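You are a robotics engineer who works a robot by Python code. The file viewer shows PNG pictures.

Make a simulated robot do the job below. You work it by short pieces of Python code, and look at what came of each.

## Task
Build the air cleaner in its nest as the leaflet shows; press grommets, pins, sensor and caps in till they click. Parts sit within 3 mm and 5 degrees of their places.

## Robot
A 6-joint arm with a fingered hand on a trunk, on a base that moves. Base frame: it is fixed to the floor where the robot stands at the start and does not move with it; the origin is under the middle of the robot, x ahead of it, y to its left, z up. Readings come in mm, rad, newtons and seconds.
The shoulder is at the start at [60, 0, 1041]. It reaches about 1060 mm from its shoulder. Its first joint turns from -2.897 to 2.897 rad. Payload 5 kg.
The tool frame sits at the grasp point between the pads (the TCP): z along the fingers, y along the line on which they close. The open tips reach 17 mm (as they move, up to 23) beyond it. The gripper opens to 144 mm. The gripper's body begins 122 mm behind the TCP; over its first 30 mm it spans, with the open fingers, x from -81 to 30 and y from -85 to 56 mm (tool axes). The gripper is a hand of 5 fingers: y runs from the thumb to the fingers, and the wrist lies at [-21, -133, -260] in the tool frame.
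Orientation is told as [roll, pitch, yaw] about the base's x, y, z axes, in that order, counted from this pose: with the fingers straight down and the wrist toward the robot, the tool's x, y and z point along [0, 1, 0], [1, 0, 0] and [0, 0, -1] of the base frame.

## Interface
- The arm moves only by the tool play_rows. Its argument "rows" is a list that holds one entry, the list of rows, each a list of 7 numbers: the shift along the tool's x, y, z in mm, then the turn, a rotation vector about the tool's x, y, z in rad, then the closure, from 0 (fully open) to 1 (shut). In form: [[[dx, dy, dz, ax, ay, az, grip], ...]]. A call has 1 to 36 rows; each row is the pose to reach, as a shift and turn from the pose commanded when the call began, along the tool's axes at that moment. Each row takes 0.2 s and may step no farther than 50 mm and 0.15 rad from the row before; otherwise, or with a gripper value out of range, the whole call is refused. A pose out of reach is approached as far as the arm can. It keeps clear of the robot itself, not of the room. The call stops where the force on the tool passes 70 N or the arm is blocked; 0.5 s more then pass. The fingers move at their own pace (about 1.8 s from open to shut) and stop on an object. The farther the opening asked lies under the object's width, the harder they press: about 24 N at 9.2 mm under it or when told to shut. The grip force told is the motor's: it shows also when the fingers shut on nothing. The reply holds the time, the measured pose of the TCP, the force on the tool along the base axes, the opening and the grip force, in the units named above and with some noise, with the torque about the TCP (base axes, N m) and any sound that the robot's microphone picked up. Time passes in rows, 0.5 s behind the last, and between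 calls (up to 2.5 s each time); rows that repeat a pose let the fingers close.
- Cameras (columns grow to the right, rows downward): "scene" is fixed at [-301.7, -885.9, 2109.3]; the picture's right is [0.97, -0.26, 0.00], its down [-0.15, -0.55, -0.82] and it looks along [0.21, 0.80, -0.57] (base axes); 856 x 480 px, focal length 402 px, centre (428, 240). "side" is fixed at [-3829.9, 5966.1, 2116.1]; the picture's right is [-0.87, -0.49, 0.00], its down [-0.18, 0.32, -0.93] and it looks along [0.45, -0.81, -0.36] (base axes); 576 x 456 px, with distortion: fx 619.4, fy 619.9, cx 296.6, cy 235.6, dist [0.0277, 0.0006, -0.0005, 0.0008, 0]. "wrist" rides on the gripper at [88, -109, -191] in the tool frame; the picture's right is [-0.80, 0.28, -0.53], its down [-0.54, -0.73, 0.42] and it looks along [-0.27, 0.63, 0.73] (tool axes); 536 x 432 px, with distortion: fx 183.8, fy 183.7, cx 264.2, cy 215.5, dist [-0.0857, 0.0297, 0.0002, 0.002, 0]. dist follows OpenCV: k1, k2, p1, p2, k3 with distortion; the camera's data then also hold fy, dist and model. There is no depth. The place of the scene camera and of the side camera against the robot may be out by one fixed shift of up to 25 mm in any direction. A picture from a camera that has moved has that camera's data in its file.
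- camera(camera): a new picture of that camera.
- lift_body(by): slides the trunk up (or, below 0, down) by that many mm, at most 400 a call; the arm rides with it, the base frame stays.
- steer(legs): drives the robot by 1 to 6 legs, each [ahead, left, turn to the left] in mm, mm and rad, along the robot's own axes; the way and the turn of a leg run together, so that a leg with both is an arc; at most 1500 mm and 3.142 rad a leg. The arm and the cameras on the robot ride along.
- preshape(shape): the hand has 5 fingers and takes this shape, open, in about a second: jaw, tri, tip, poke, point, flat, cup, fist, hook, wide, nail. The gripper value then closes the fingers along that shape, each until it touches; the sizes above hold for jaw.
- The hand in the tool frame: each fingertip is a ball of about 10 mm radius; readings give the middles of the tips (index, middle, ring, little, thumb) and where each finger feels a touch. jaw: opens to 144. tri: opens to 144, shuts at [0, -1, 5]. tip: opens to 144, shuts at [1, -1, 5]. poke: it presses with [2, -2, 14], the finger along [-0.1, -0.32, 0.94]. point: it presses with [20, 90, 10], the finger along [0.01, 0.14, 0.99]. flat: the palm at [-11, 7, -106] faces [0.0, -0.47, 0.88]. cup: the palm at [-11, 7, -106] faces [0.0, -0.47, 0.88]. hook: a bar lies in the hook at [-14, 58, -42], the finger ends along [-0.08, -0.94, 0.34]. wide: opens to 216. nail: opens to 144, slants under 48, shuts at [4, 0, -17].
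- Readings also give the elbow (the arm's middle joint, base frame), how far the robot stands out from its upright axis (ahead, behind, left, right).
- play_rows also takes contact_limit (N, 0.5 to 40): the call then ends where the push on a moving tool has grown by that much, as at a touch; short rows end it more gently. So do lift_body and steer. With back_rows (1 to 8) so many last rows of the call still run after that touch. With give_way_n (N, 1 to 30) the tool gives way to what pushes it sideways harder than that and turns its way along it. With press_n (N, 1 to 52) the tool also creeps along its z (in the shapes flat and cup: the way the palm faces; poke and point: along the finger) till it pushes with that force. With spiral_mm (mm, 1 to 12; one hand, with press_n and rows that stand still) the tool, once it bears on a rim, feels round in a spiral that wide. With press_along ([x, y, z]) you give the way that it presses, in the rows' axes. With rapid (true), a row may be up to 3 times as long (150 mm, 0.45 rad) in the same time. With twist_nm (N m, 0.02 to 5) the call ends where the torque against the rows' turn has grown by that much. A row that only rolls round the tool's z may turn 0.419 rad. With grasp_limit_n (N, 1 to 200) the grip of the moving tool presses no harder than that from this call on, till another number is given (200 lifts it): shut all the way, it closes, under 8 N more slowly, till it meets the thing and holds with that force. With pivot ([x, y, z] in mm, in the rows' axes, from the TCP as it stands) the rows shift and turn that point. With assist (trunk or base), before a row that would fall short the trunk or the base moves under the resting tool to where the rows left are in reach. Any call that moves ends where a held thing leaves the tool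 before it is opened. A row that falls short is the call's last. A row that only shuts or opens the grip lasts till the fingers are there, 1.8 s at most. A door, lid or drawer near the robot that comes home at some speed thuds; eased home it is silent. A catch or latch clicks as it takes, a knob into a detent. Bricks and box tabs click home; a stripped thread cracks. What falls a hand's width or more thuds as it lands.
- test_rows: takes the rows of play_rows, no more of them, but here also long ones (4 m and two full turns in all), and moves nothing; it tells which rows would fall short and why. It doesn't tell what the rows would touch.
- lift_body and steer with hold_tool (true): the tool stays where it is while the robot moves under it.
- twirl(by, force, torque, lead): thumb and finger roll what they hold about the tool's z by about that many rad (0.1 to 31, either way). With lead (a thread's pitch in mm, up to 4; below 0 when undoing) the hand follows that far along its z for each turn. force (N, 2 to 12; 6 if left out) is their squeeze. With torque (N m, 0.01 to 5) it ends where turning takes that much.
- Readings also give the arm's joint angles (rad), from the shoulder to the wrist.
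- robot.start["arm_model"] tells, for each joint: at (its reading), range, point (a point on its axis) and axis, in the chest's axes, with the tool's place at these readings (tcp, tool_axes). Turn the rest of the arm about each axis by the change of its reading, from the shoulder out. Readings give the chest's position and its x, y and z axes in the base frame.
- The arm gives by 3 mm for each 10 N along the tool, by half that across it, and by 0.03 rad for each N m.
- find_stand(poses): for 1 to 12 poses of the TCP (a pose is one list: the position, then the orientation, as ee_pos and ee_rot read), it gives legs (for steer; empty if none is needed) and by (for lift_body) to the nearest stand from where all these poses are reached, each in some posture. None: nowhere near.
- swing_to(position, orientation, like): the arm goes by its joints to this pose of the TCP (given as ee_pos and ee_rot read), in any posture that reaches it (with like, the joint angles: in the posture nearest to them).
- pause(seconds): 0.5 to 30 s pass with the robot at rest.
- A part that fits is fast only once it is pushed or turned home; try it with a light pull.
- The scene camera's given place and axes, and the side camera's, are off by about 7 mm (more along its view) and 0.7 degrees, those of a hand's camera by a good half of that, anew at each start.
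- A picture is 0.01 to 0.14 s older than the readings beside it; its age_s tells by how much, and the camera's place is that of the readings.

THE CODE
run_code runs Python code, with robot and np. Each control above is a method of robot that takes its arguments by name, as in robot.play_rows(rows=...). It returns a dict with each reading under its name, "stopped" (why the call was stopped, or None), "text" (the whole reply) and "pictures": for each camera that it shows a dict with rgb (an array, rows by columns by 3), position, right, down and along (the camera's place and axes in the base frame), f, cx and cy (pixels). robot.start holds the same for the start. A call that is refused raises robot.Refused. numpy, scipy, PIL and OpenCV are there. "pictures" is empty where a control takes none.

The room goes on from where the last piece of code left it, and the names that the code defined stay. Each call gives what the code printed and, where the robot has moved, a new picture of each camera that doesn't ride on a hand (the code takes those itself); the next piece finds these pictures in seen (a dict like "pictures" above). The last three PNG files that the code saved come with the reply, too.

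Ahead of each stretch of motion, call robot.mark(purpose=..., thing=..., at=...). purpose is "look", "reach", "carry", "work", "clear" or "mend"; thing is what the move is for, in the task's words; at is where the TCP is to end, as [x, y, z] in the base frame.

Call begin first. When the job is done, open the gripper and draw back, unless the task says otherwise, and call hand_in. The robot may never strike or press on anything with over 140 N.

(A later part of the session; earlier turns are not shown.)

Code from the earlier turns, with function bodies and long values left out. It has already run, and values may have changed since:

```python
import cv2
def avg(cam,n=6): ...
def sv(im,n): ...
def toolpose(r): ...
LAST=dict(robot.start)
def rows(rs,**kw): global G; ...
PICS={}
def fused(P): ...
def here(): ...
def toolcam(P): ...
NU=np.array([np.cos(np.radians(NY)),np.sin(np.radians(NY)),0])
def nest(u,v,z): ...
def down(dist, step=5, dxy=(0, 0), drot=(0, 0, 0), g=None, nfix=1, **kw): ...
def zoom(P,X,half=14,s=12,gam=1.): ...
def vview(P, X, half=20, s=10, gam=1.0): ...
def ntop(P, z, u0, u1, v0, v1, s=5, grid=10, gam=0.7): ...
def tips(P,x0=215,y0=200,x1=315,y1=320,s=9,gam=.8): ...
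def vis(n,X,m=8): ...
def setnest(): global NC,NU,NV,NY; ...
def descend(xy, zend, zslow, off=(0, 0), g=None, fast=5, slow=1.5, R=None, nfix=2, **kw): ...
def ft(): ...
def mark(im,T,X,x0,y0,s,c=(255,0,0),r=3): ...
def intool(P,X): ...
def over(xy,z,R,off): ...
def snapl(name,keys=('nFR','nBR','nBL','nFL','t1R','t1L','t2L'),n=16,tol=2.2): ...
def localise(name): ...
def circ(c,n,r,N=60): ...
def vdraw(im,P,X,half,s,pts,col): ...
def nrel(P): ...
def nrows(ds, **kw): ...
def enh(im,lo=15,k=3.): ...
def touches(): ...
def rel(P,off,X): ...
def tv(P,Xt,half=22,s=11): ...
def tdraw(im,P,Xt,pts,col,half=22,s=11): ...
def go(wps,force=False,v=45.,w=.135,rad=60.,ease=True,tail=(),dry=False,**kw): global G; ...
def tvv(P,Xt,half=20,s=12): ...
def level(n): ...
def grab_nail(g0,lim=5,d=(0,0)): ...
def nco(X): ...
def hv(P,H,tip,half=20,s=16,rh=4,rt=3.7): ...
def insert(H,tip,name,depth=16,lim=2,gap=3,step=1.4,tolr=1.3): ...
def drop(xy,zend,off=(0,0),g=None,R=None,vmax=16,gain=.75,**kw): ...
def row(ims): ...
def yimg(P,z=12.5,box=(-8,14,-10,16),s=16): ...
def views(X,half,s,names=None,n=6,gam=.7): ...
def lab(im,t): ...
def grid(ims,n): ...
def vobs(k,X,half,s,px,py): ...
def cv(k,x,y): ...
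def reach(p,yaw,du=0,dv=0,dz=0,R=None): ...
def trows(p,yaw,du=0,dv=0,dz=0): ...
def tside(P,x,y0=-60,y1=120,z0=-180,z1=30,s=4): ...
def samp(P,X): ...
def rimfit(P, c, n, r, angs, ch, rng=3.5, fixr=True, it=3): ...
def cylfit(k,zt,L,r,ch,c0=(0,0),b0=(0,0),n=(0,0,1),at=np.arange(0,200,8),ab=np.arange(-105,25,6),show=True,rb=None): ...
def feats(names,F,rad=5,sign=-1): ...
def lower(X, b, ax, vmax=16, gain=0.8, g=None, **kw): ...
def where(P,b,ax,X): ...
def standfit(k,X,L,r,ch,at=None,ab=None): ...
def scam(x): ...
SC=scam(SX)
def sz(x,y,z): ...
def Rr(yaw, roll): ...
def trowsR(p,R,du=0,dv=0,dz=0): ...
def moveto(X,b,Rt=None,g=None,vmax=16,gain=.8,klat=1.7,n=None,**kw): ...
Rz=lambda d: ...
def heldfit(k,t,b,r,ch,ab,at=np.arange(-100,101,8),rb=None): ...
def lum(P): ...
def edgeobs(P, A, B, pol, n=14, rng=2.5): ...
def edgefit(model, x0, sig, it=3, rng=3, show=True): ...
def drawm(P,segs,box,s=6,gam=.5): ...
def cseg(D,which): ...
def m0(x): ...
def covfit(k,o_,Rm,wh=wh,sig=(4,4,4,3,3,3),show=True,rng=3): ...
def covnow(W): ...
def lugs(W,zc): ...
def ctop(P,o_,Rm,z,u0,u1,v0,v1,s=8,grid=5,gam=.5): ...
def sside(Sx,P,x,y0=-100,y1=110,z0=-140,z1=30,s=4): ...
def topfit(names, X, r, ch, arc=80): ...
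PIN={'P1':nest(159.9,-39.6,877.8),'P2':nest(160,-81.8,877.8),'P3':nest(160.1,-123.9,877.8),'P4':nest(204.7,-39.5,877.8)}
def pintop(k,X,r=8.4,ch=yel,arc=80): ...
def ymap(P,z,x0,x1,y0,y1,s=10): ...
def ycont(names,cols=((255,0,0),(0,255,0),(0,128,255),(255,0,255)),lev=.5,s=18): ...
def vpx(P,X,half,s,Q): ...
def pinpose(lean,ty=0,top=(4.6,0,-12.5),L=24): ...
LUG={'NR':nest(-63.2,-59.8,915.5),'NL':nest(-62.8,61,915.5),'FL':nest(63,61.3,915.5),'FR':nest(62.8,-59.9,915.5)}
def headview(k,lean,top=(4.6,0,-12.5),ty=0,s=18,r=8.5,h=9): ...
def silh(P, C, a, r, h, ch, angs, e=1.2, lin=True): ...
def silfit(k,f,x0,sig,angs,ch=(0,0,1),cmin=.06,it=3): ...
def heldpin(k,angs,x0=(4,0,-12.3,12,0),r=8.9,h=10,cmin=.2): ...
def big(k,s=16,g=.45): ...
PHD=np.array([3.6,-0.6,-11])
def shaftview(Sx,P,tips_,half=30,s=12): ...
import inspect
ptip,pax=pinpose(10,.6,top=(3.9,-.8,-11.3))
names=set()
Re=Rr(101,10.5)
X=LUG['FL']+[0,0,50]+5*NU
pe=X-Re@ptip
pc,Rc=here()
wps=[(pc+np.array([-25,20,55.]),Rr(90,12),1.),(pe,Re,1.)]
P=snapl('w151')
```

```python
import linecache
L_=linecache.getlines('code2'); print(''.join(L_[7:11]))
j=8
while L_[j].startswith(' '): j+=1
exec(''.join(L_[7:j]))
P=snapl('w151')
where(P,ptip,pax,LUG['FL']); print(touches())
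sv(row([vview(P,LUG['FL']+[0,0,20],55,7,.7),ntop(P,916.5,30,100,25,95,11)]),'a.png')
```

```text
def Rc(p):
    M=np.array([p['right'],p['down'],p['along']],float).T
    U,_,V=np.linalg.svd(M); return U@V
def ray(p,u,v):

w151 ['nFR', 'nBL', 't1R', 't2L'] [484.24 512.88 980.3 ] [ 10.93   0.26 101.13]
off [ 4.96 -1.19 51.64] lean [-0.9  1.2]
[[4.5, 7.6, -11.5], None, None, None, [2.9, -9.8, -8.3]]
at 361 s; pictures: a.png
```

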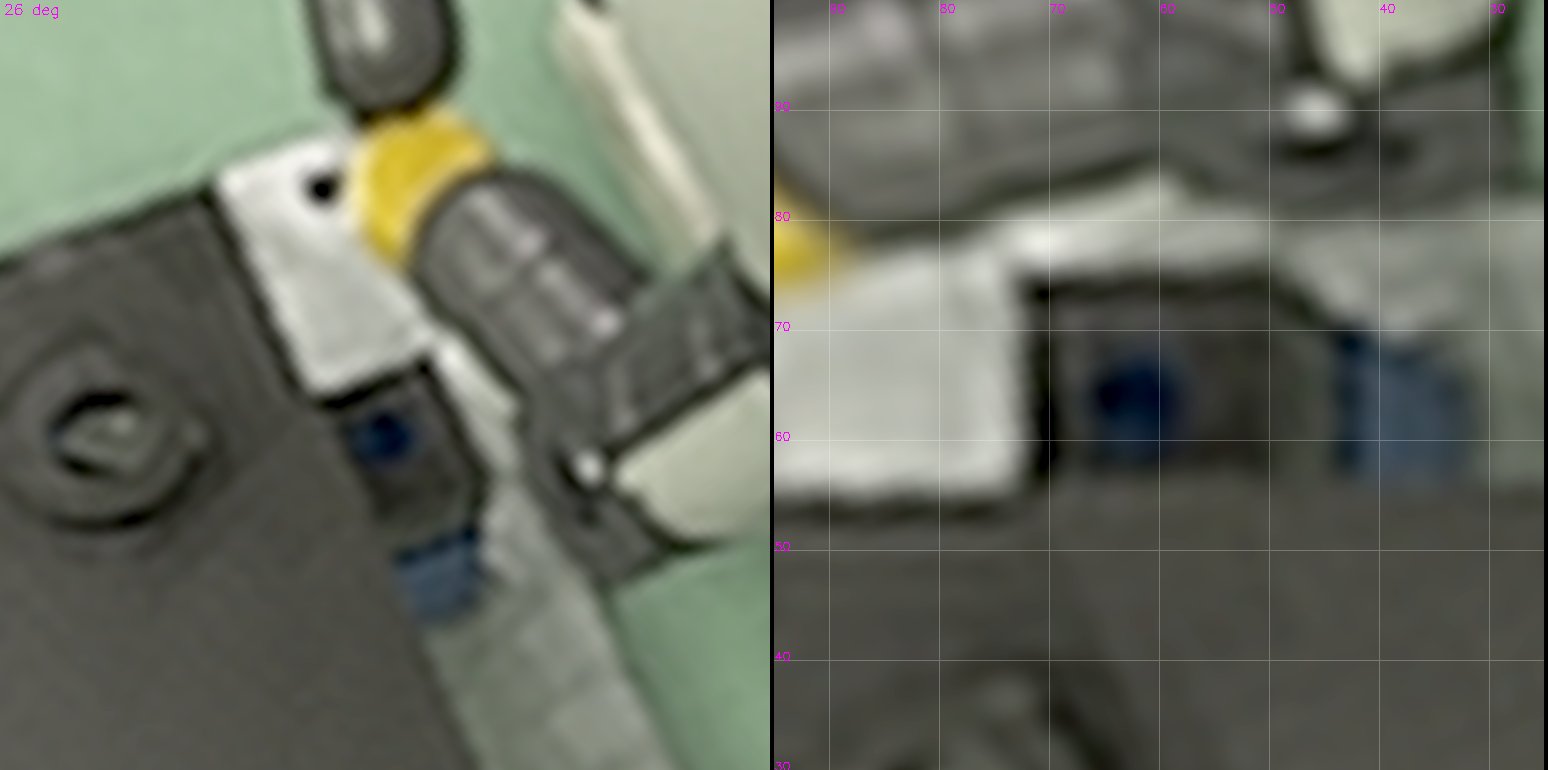

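```python
LUG['FL']=nest(62.8,61.4,916.5)
moveto(LUG['FL']+[0,0,4],ptip,Re,vmax=13,klat=1.3)
P=snapl('w152')
where(P,ptip,pax,LUG['FL']); print(touches())
Sx=dict(SC); Sx['rgb']=avg('scene',10)['rgb']
sv(row([vview(P,LUG['FL']+[0,0,15],40,9,.7),vview(Sx,LUG['FL']+[0,0,15],60,6,.6)]),'a.png')
```

```text
corr [-4.72  0.09] turn [-0.28 -0.43  0.08] rows 6
t 362.5 p [478.7 512.9 931.9] rpy [ 10.49   0.17 101.13] F [-0.3, -0.5, 0.1] w 10.5 gf 4.8 stop None | touch: [[3.6, 6.2, -10.9], -, -, -, [3.3, -10.1, -8.2]] / joints allow a turn about the tool's z of: [4.189, -0.524] / stops so far: 1, the hardest at 86 N
w152 ['t1R', 't2L'] [478.86 514.24 931.7 ] [ 10.51   0.08 101.09]
off [0.31 1.27 3.03] lean [-0.47  1.37]
[[3.6, 6.2, -10.9], None, None, None, [3.3, -10.1, -8.2]]
at 363 s; pictures: scene, side, a.png
```

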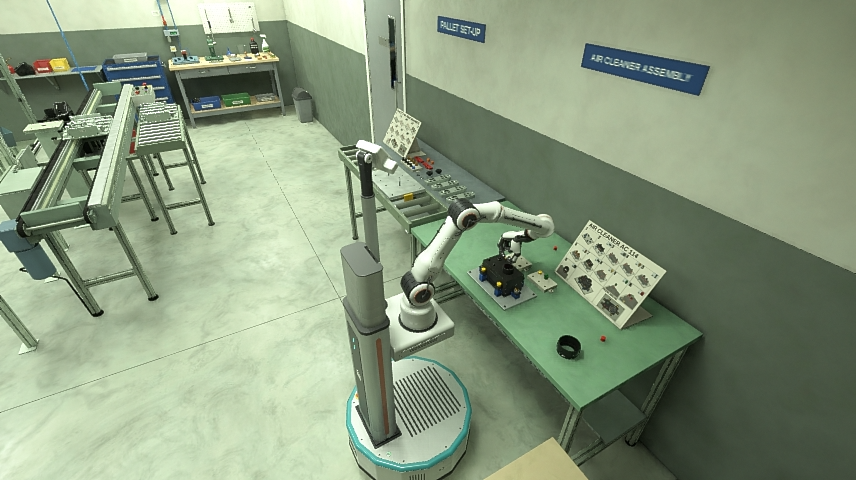

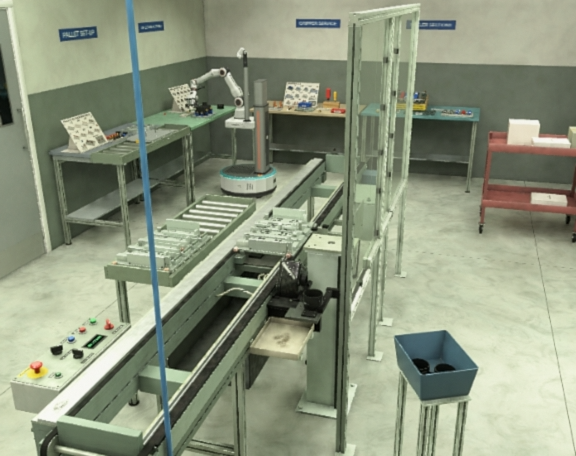

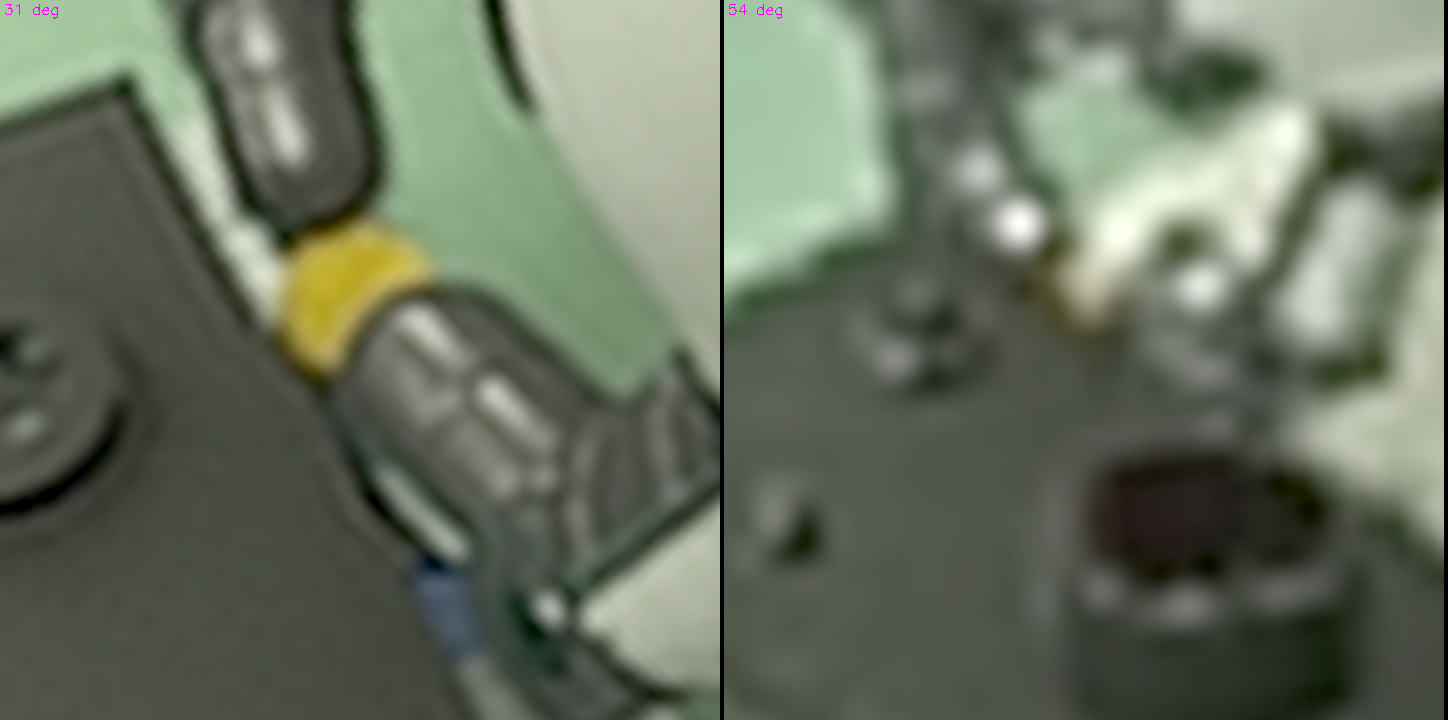

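```python
nrows([(-.1,-.5,-1.5,1),(-.2,-.6,-3,1),(-.2,-.6,-4.5,1),(-.2,-.6,-6,1),(-.2,-.6,-7.5,1),(-.2,-.6,-9,1),(-.2,-.6,-10.5,1)],contact_limit=3)
P=snapl('w153')
where(P,ptip,pax,LUG['FL']); print(touches())
ht=pintop('w153',P['tcp']+P['R']@np.array([3.9,-.8,-11.3]))
sv(row([vview(P,LUG['FL']+[0,0,15],40,9,.7)]),'a.png')
```

```text
t 363.6 p [479.4 513.3 932.2] rpy [ 10.49   0.17 101.13] F [-0.4, -1.3, 1.1] w 10.5 gf 4.8 stop stopped in row 3: the force on the tool changed by as much as was asked; the commanded pose now lies on the row's line, as far along as the tool got | touch: [[3.6, 8.3, -11.8], -, -, -, [2.8, -10.2, -8.5]] / joints allow a turn about the tool's z of: [4.189, -0.524] / stops so far: 1, the hardest at 86 N / stopped in row 3: the force on the tool changed by as much as was asked; the commanded pose now lies on the row's line, as far along as the tool got
w153 ['t1R', 't2L'] [479.21 513.43 931.86] [ 10.46   0.07 101.08]
off [0.48 0.41 3.19] lean [-0.41  1.37]
[[3.6, 8.3, -11.8], None, None, None, [2.8, -10.2, -8.5]]
w153 [ 62.57  61.85 943.68] (8.4, 0.37) tool [  4.79  -0.21 -11.14]
at 364 s; pictures: scene, side, a.png
```

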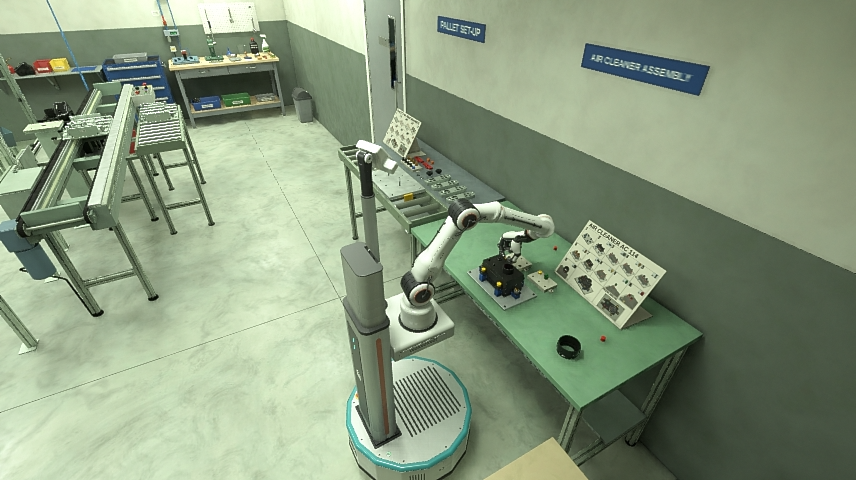

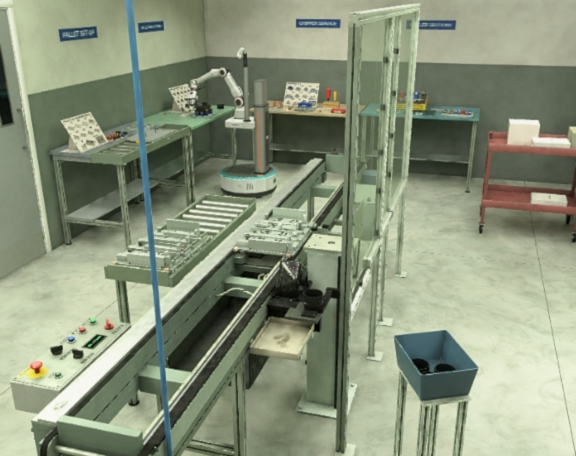

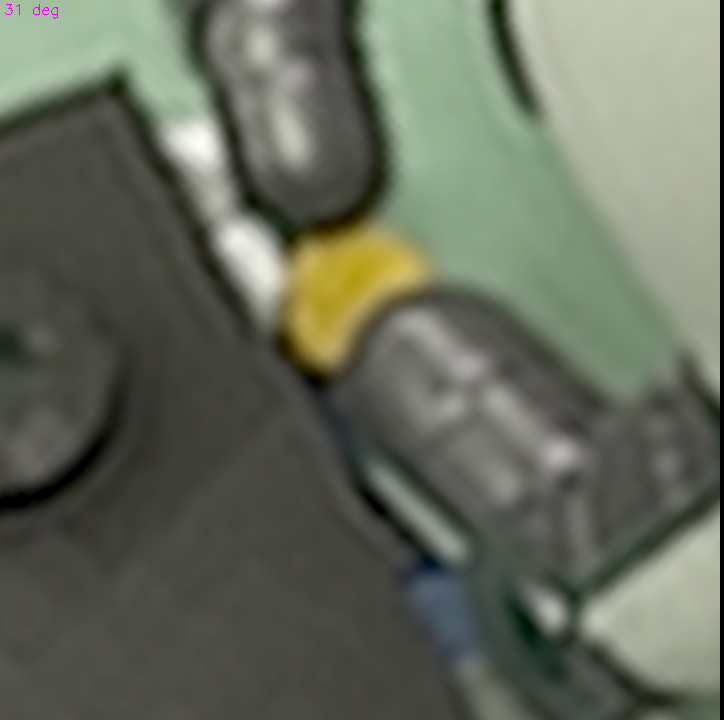

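```python
P=snapl('w153',n=40)
def hole_view(P,Xh,half=22,s=18,gam=.55,rad=4):
    Xc=Xh+[0,0,10]; im=vview(P,Xc,half,s,gam)
    t=np.radians(np.arange(0,360,15)); q=vpx(P,Xc,half,s,Xh+rad*np.c_[np.cos(t),np.sin(t),0*t])
    im2=im.copy()
    for a in q: cv2.circle(im2,(int(a[0]),int(a[1])),2,(255,0,0),-1)
    return im2
sv(row([hole_view(PICS['w152'],LUG['FL']),hole_view(P,LUG['FL'])]),'a.png')
```

```text
w153 ['t1R', 't2L'] [479.21 513.43 931.86] [ 10.46   0.07 101.08]
at 364 s; pictures: a.png
```

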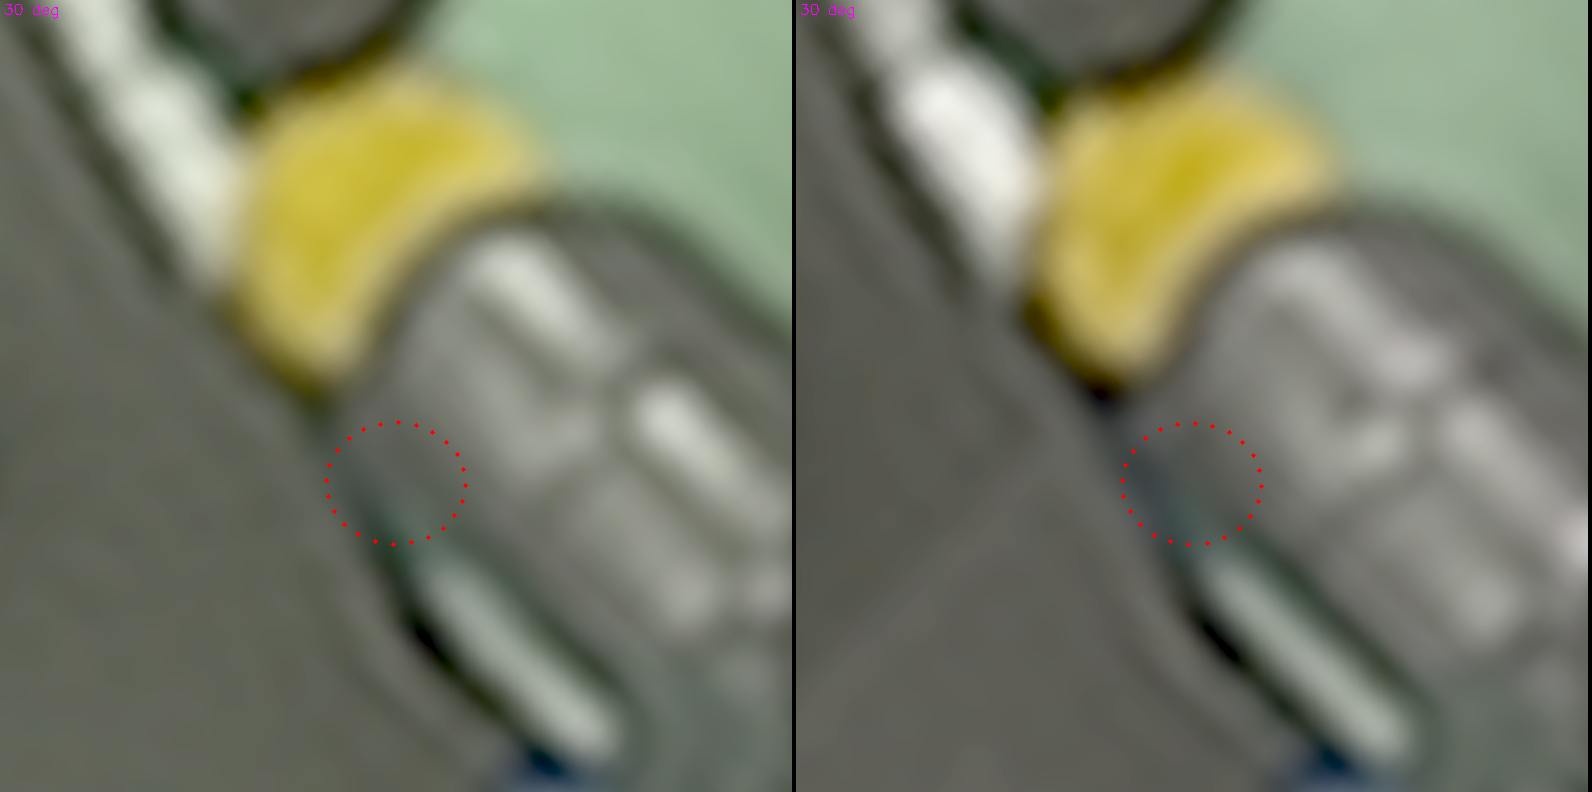

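```python
nrows([(0,-.8,.3,1),(0,-1.6,0,1),(0,-1.7,-1.5,1),(0,-1.7,-3,1),(0,-1.7,-4.5,1),(0,-1.7,-6,1),(0,-1.7,-7.5,1),(0,-1.7,-9,1)],contact_limit=3)
P=snapl('w154')
where(P,ptip,pax,LUG['FL']); print(touches(),LAST['ft_torque'])
ht=pintop('w154',P['tcp']+P['R']@np.array([3.9,-.8,-11.3]))
sv(hole_view(P,LUG['FL']),'a.png')
```

```text
t 365.6 p [480.6 511.8 926.7] rpy [ 10.37   0.17 101.13] F [0.7, -1.6, 0.1] w 10.3 gf 5.2 stop stopped in row 7: the force on the tool changed by as much as was asked; the commanded pose now lies on the row's line, as far along as the tool got | touch: [[4.1, 8.0, -11.8], -, -, -, [2.8, -10.0, -8.3]] / joints allow a turn about the tool's z of: [4.189, -0.524] / stops so far: 1, the hardest at 86 N / stopped in row 7: the force on the tool changed by as much as was asked; the commanded pose now lies on the row's line, as far along as the tool got
w154 ['t2L'] [480.77 511.99 926.62] [ 10.46   0.11 101.07]
off [ 1.67 -1.35 -2.05] lean [-0.42  1.34]
[[4.1, 8.0, -11.8], None, None, None, [2.8, -10.0, -8.3]] [-0.11, 0.0, -0.03]
w154 [ 63.52  59.79 938.44] (8.4, 0.41) tool [  5.02  -0.54 -11.09]
at 366 s; pictures: scene, side, a.png
```

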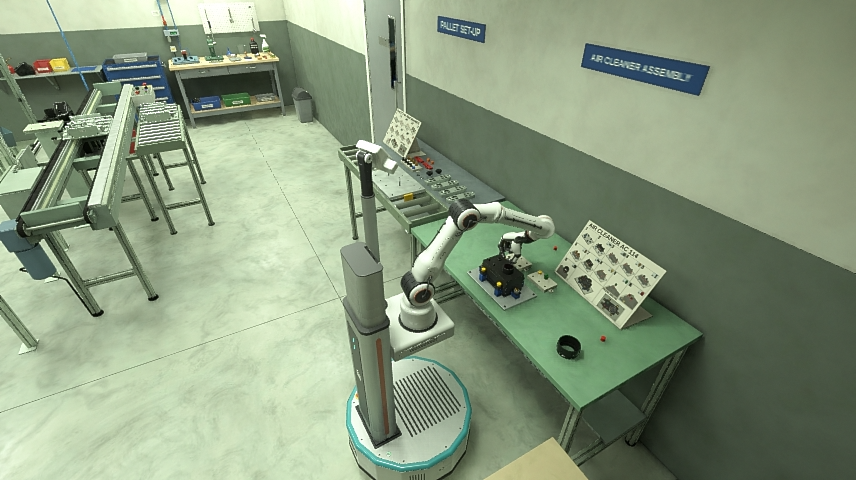

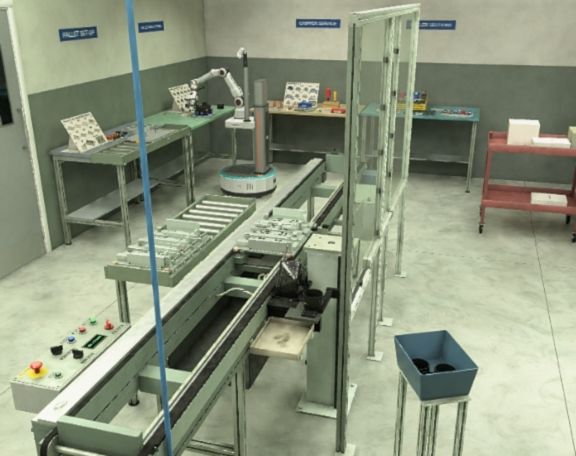

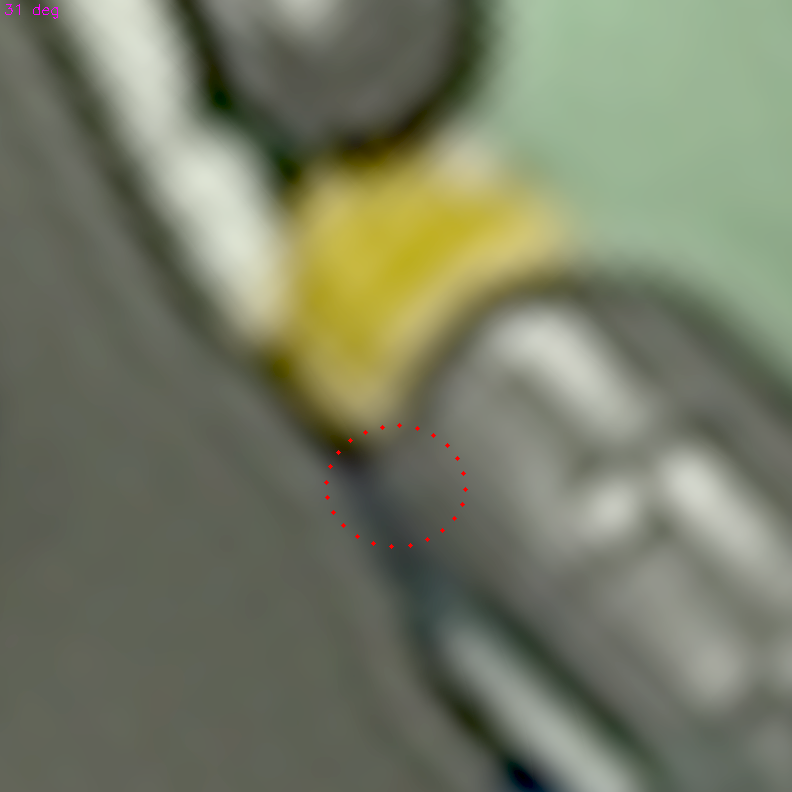

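```python
nrows([(-.1,.1,-1.2,1),(-.2,.3,-2.4,1),(-.3,.5,-3.6,1),(-.4,.7,-4.8,1),(-.5,.9,-6,1),(-.5,.9,-7.2,1)],contact_limit=5.5)
P=snapl('w155')
where(P,ptip,pax,LUG['FL']); print(touches(),LAST['ft_torque'])
ht=pintop('w155',P['tcp']+P['R']@np.array([3.9,-.8,-11.3]))
sv(hole_view(P,LUG['FL']),'a.png')
```

```text
t 366.9 p [479.5 513.1 921.3] rpy [ 10.37   0.17 101.13] F [1.1, -1.7, 4.4] w 10.8 gf 5.1 stop None | touch: [[4.3, 7.8, -11.6], -, -, -, [2.2, -10.3, -8.5]] / joints allow a turn about the tool's z of: [4.189, -0.524] / stops so far: 1, the hardest at 86 N
w155 ['t1R', 't2L'] [479.82 513.28 921.62] [ 10.43   0.08 101.06]
off [ 1.04  0.13 -7.06] lean [-0.38  1.37]
[[4.3, 7.8, -11.6], None, None, None, [2.2, -10.3, -8.5]] [-0.03, -0.03, 0.0]
w155 [ 63.37  61.19 933.44] (8.4, 0.28) tool [  4.53  -0.58 -11.18]
at 367 s; pictures: scene, side, a.png
```

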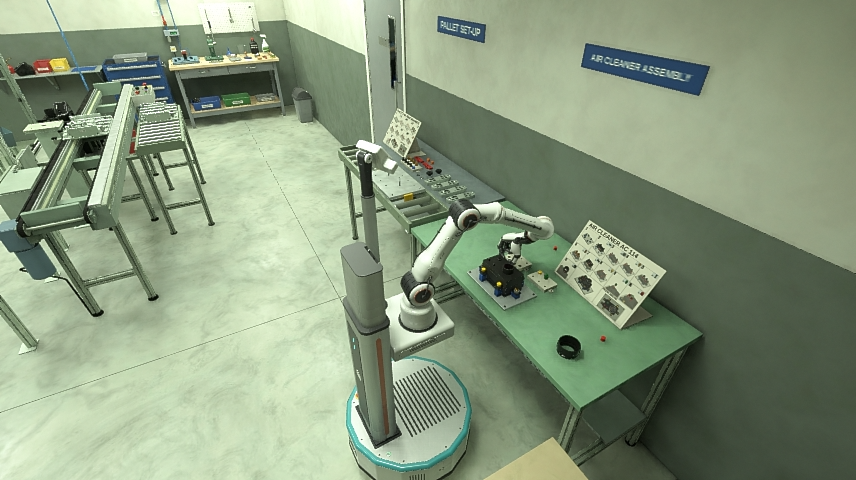

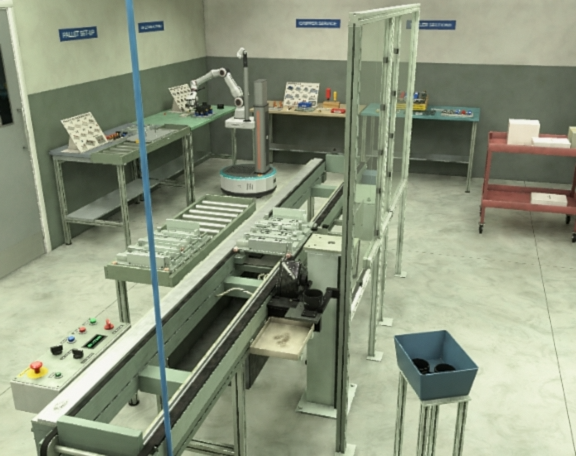

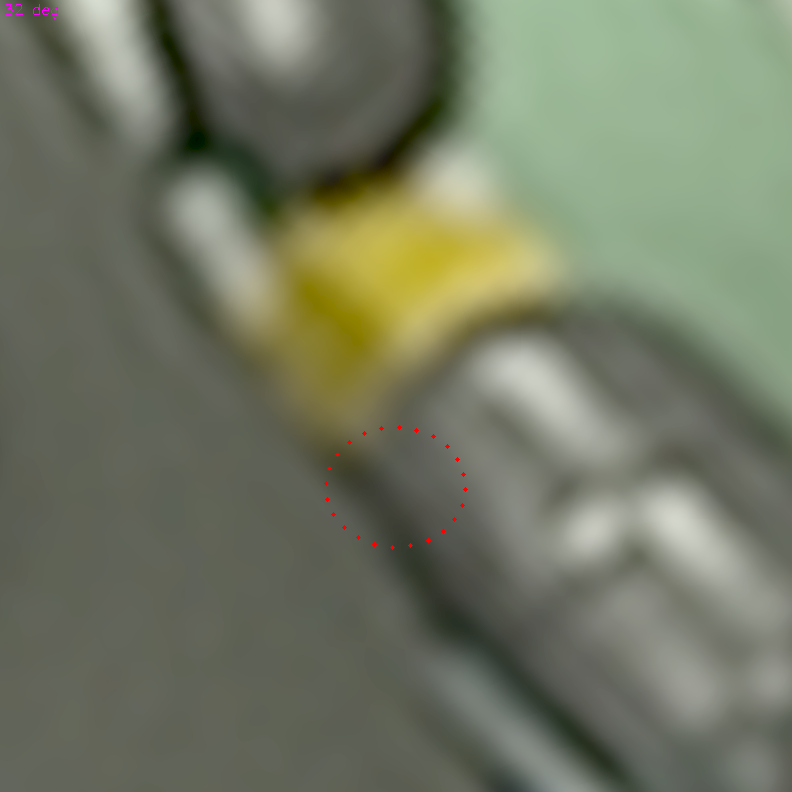

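```python
robot.mark(purpose='work',thing='pin 3',at=[479.8,513.0,914.5])
nrows([(0,0,-d,1) for d in np.arange(1,12.5,1.2)],contact_limit=14)
P=snapl('w156')
print(touches(),LAST['ft_torque'])
ht=pintop('w156',P['tcp']+P['R']@np.array([3.9,-.8,-11.3]))
sv(hole_view(P,LUG['FL']),'a.png')
```

```text
t 369.4 p [480.3 513.4 914.6] rpy [ 10.37   0.06 101.07] F [2.0, 0.5, 11.0] w 12.6 gf 5.2 stop None | touch: [[3.7, 7.1, -14.9], -, -, -, [2.6, -9.4, -10.9]] / joints allow a turn about the tool's z of: [4.363, -0.524] / heard: snap / stops so far: 1, the hardest at 86 N
w156 ['t2L'] [479.97 513.43 913.96] [ 10.41  -0.05 100.97]
[[3.7, 7.1, -14.9], None, None, None, [2.6, -9.4, -10.9]] [-0.05, 0.02, 0.0]
w156 [ 64.65  62.57 925.77] (8.4, 0.29) tool [  3.49   0.74 -11.37]
at 369 s; pictures: scene, side, a.png
```

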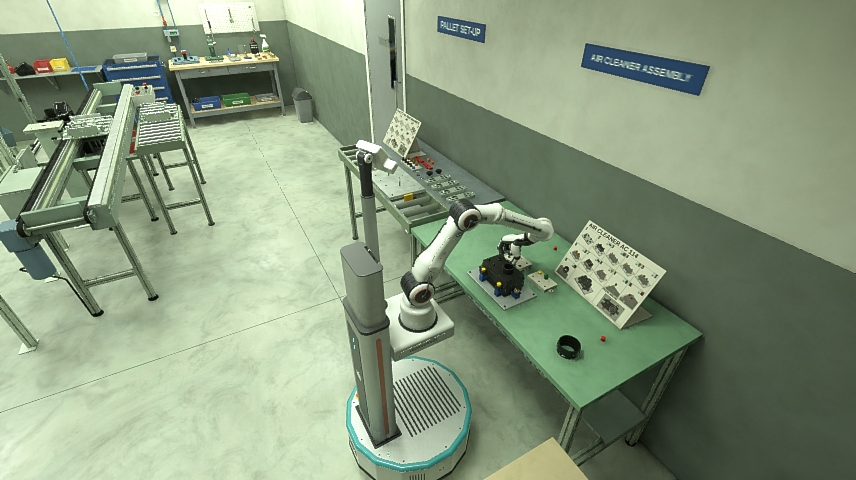

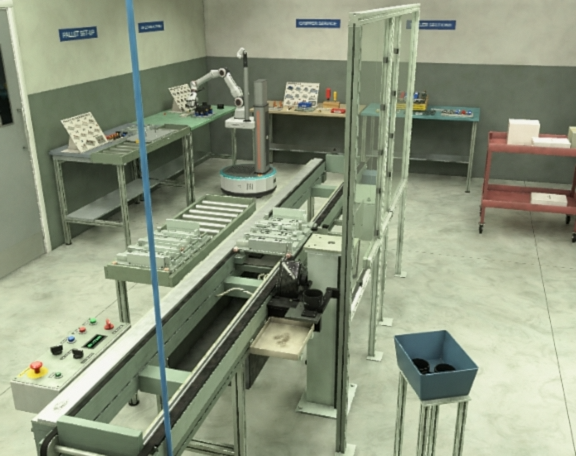

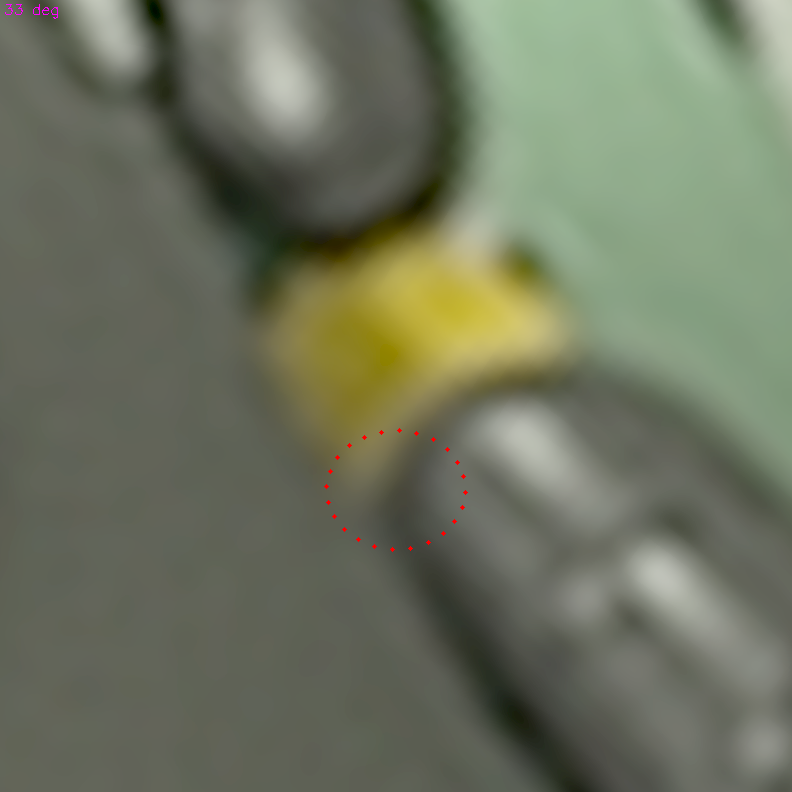

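```python
robot.mark(purpose='clear',thing='pin 3',at=[float(x) for x in here()[0]+6*NU+[0,0,48]])
nrows([(0,0,3,.9),(0,0,4,.85),(0,0,8,.84),(2,0,22,.84),(6,0,48,.84)])
Rp=Rr(50,12)
Xh_=PIN['P4']+[0,0,30]; pe=Xh_-Rp@PHD
robot.mark(purpose='reach',thing='pin 4',at=[float(x) for x in PIN['P4']-Rp@PHD])
pa,Ra=here()
wps=[(pa+30*NU+[0,0,12.],Rr(96,11),.84),(pe+np.array([-25,15,45.]),Rr(58,12),.84),(pe,Rp,.84)]
go(wps,v=40,rad=45)
P=snapl('w157')
where(P,PHD,np.array([0,0,1.]),PIN['P4']); print(ft())
X4=pintop('w157',PIN['P4'])
sv(row([vview(P,PIN['P4']+[0,0,5],60,7,.7),ntop(P,877.8,170,240,-105,-15,8)]),'a.png')
```

```text
t 371.5 p [487.  513.7 956.9] rpy [ 10.37   0.17 101.13] F [0.7, 0.3, -0.1] w 23.3 gf 0.0 stop None | joints allow a turn about the tool's z of: [3.84, -0.524] / stops so far: 1, the hardest at 86 N
rows 9 maxerr 0.0000 minsv 0.33 minmarg 0.75 maxdq 0.11 qend [ 0.32  0.58  0.    1.45  0.46  1.16 -1.59]
t 373.7 p [638.7 445.  895. ] rpy [12.26 -0.17 49.9 ] F [0.5, 0.3, 0.8] w 23.3 gf 0.0 stop None | joints allow a turn about the tool's z of: [2.793, -1.047] / stops so far: 1, the hardest at 86 N
w157 ['nBR', 'nBL', 't1R', 't2L'] [638.02 445.58 895.02] [12.32 -0.18 49.86]
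off [-1.05  0.34 28.73] lean [-7.21  9.87]
(array([  3.9,  21.7, -15.9]), array([  4.2, -23.2, -17.7]))
w157 [205.96 -39.44 877.8 ] (8.4, 0.39) tool [-4.11  0.98 16.73]
at 374 s; pictures: scene, side, a.png
```

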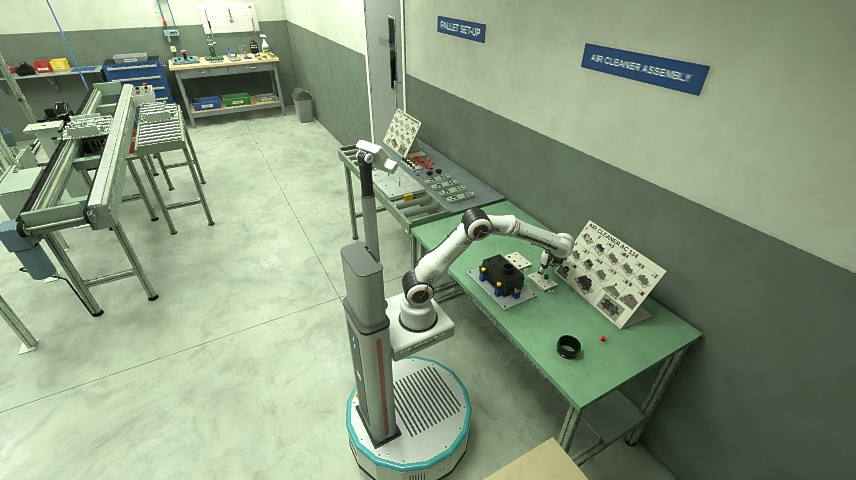

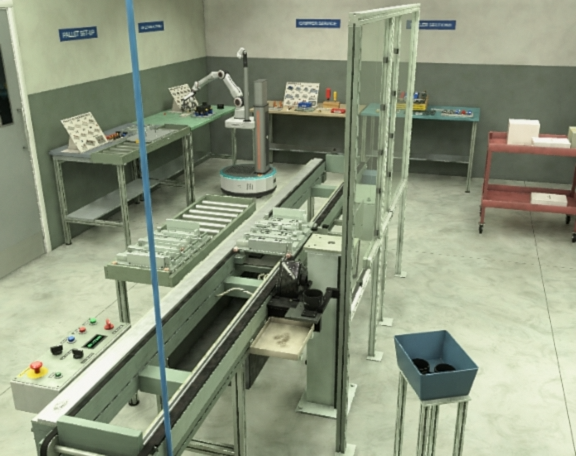

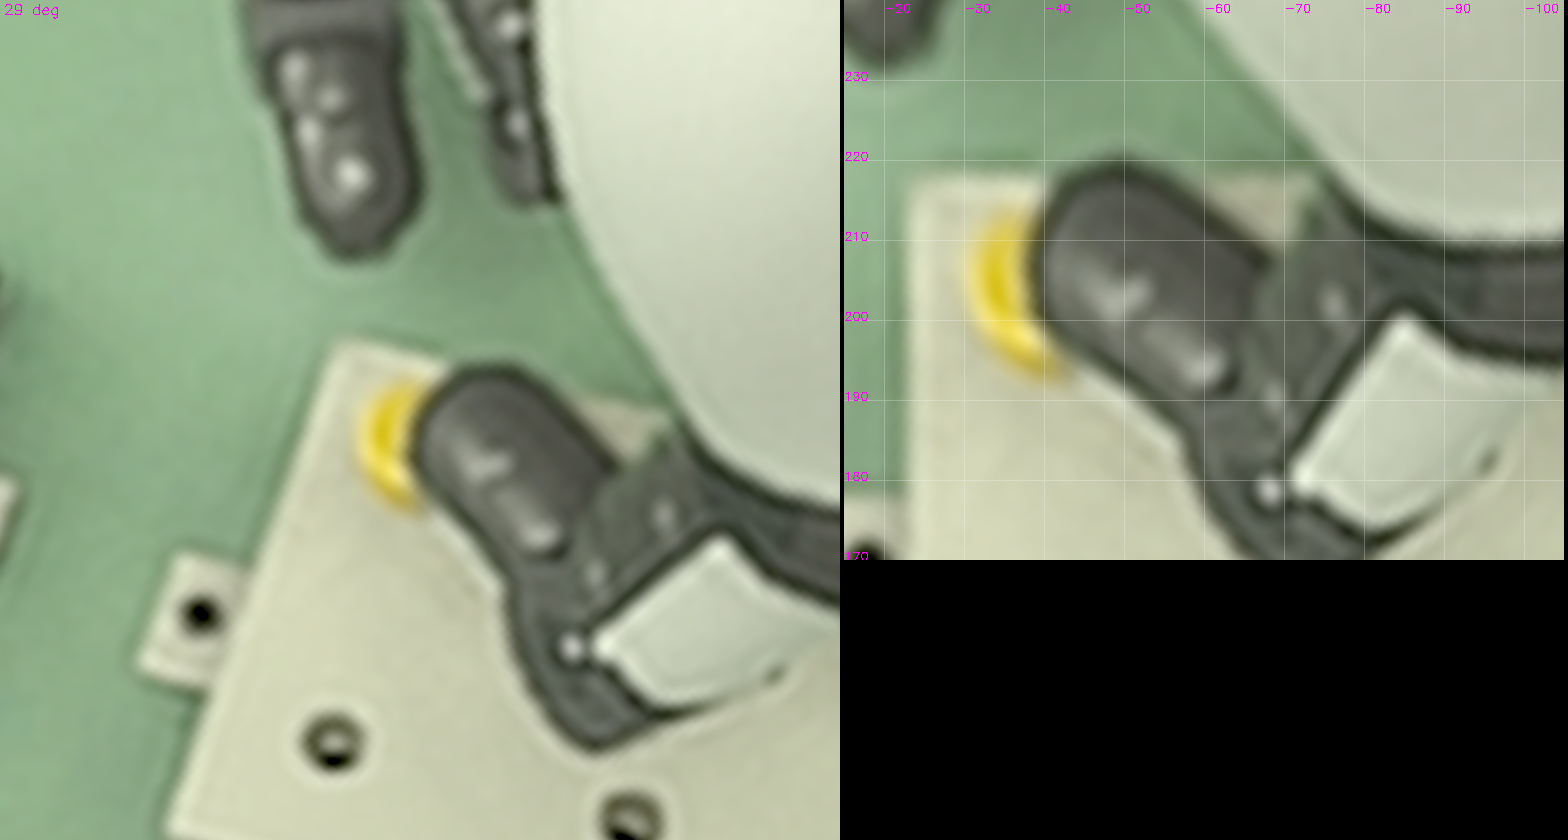

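```python
PIN['P4']=nest(205.0,-39.5,877.8)
moveto(PIN['P4'],PHD,Rp,vmax=10,g=.85,contact_limit=8)
P=snapl('w158')
where(P,PHD,np.array([0,0,1.]),PIN['P4']); print(ft())
X4=pintop('w158',PIN['P4'])
sv(row([vview(P,PIN['P4']+[0,0,5],40,9,.7)]),'a.png')
```

```text
corr [ 1.11 -0.03] turn [ 0.2  -0.32 -0.1 ] rows 5
t 375.3 p [637.6 445.9 865.7] rpy [12.2  -0.17 49.85] F [0.4, -0.2, 0.7] w 22.6 gf 0.1 stop None | joints allow a turn about the tool's z of: [2.793, -1.047] / stops so far: 1, the hardest at 86 N
w158 ['nBL', 't1R', 't2L'] [637.87 446.08 865.54] [12.22 -0.21 49.94]
off [-1.41  0.88 -0.75] lean [-7.14  9.81]
(array([  3.9,  21.7, -15.9]), array([  4.2, -23.2, -17.7]))
w158 [206.   -38.98 877.8 ] (8.4, 0.08) tool [  2.06   1.11 -12.1 ]
at 375 s; pictures: scene, side, a.png
```

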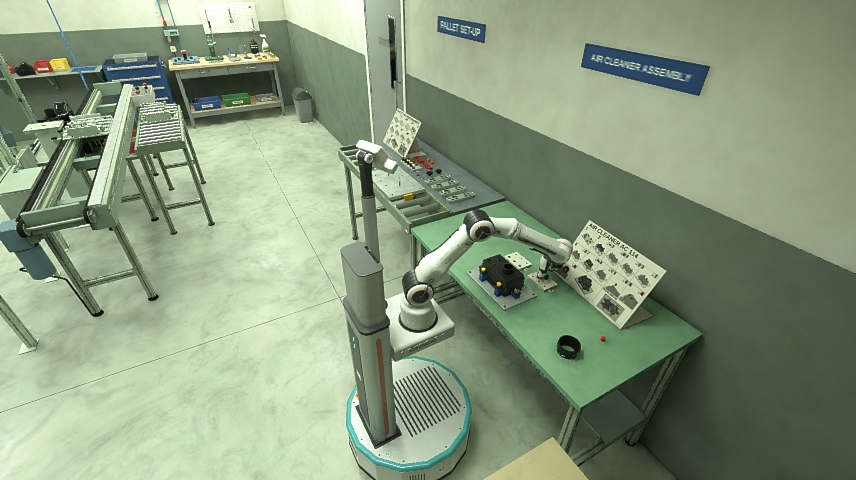

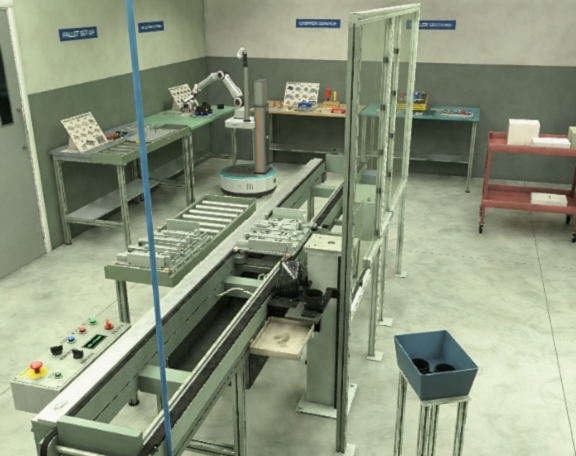

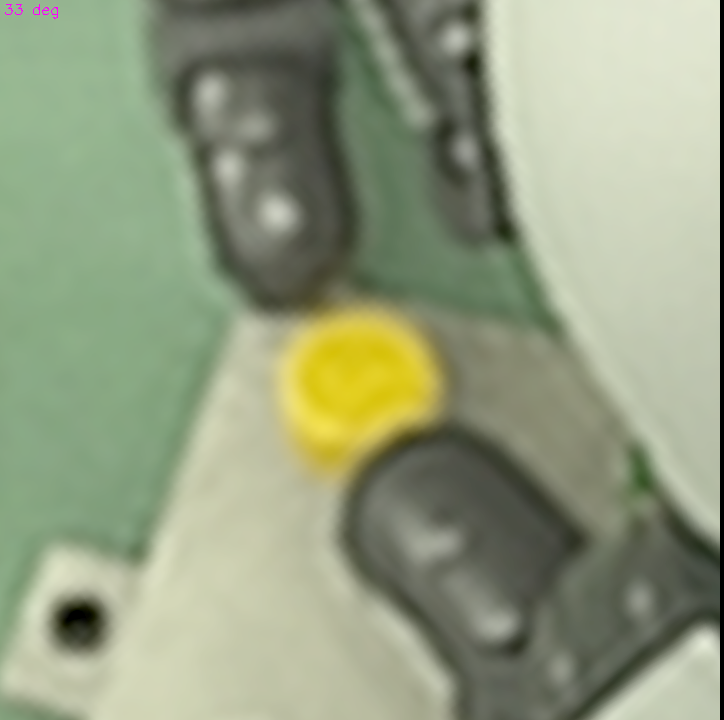

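```python
d=[-.9,.9,-.6]
rows([[*d,0,0,0,.86],[*d,0,0,0,1]],grasp_limit_n=5)
print(touches())
robot.mark(purpose='carry',thing='pin 4',at=[float(x) for x in LUG['FR']+[0,0,-1]])
nrows([(0,0,z,1) for z in (3,8,14,21,31,42)])
P=snapl('w159'); print(touches())
Sx=dict(SC); Sx['rgb']=avg('scene',24)['rgb']
ims=[shaftview(Sx,P,[pinpose(12,0,(3.8,-.8,-11.3),26.5)[0],pinpose(12,4,(3.8,-.8,-11.3),26.5)[0],pinpose(0,0,(3.8,-.8,-11.3),26.5)[0]]),vview(P,P['tcp']+P['R']@PHD,30,12,.7)]
sv(row(ims),'a.png')
```

```text
t 376.8 p [640.4 446.3 866.1] rpy [12.09 -0.17 49.85] F [0.3, -0.7, 1.5] w 11.8 gf 5.0 stop None | touch: [[4.0, 8.2, -12.2], -, -, -, [2.4, -10.3, -11.9]] / joints allow a turn about the tool's z of: [2.793, -1.047] / stops so far: 1, the hardest at 86 N
[[4.0, 8.2, -12.2], None, None, None, [2.4, -10.3, -11.9]]
t 378.4 p [639.6 444.8 909.3] rpy [12.09 -0.17 49.85] F [0.1, 0.2, -0.1] w 11.0 gf 5.4 stop None | touch: [[2.6, 7.9, -8.9], -, -, -, [0.8, -10.6, -8.3]] / joints allow a turn about the tool's z of: [2.793, -1.047] / stops so far: 1, the hardest at 86 N
w159 ['nBR', 'nBL', 't1R', 't2L'] [639.38 444.93 909.02] [12.09 -0.27 49.87]
[[2.6, 7.9, -8.9], None, None, None, [0.8, -10.6, -8.3]]
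at 378 s; pictures: scene, side, a.png
```

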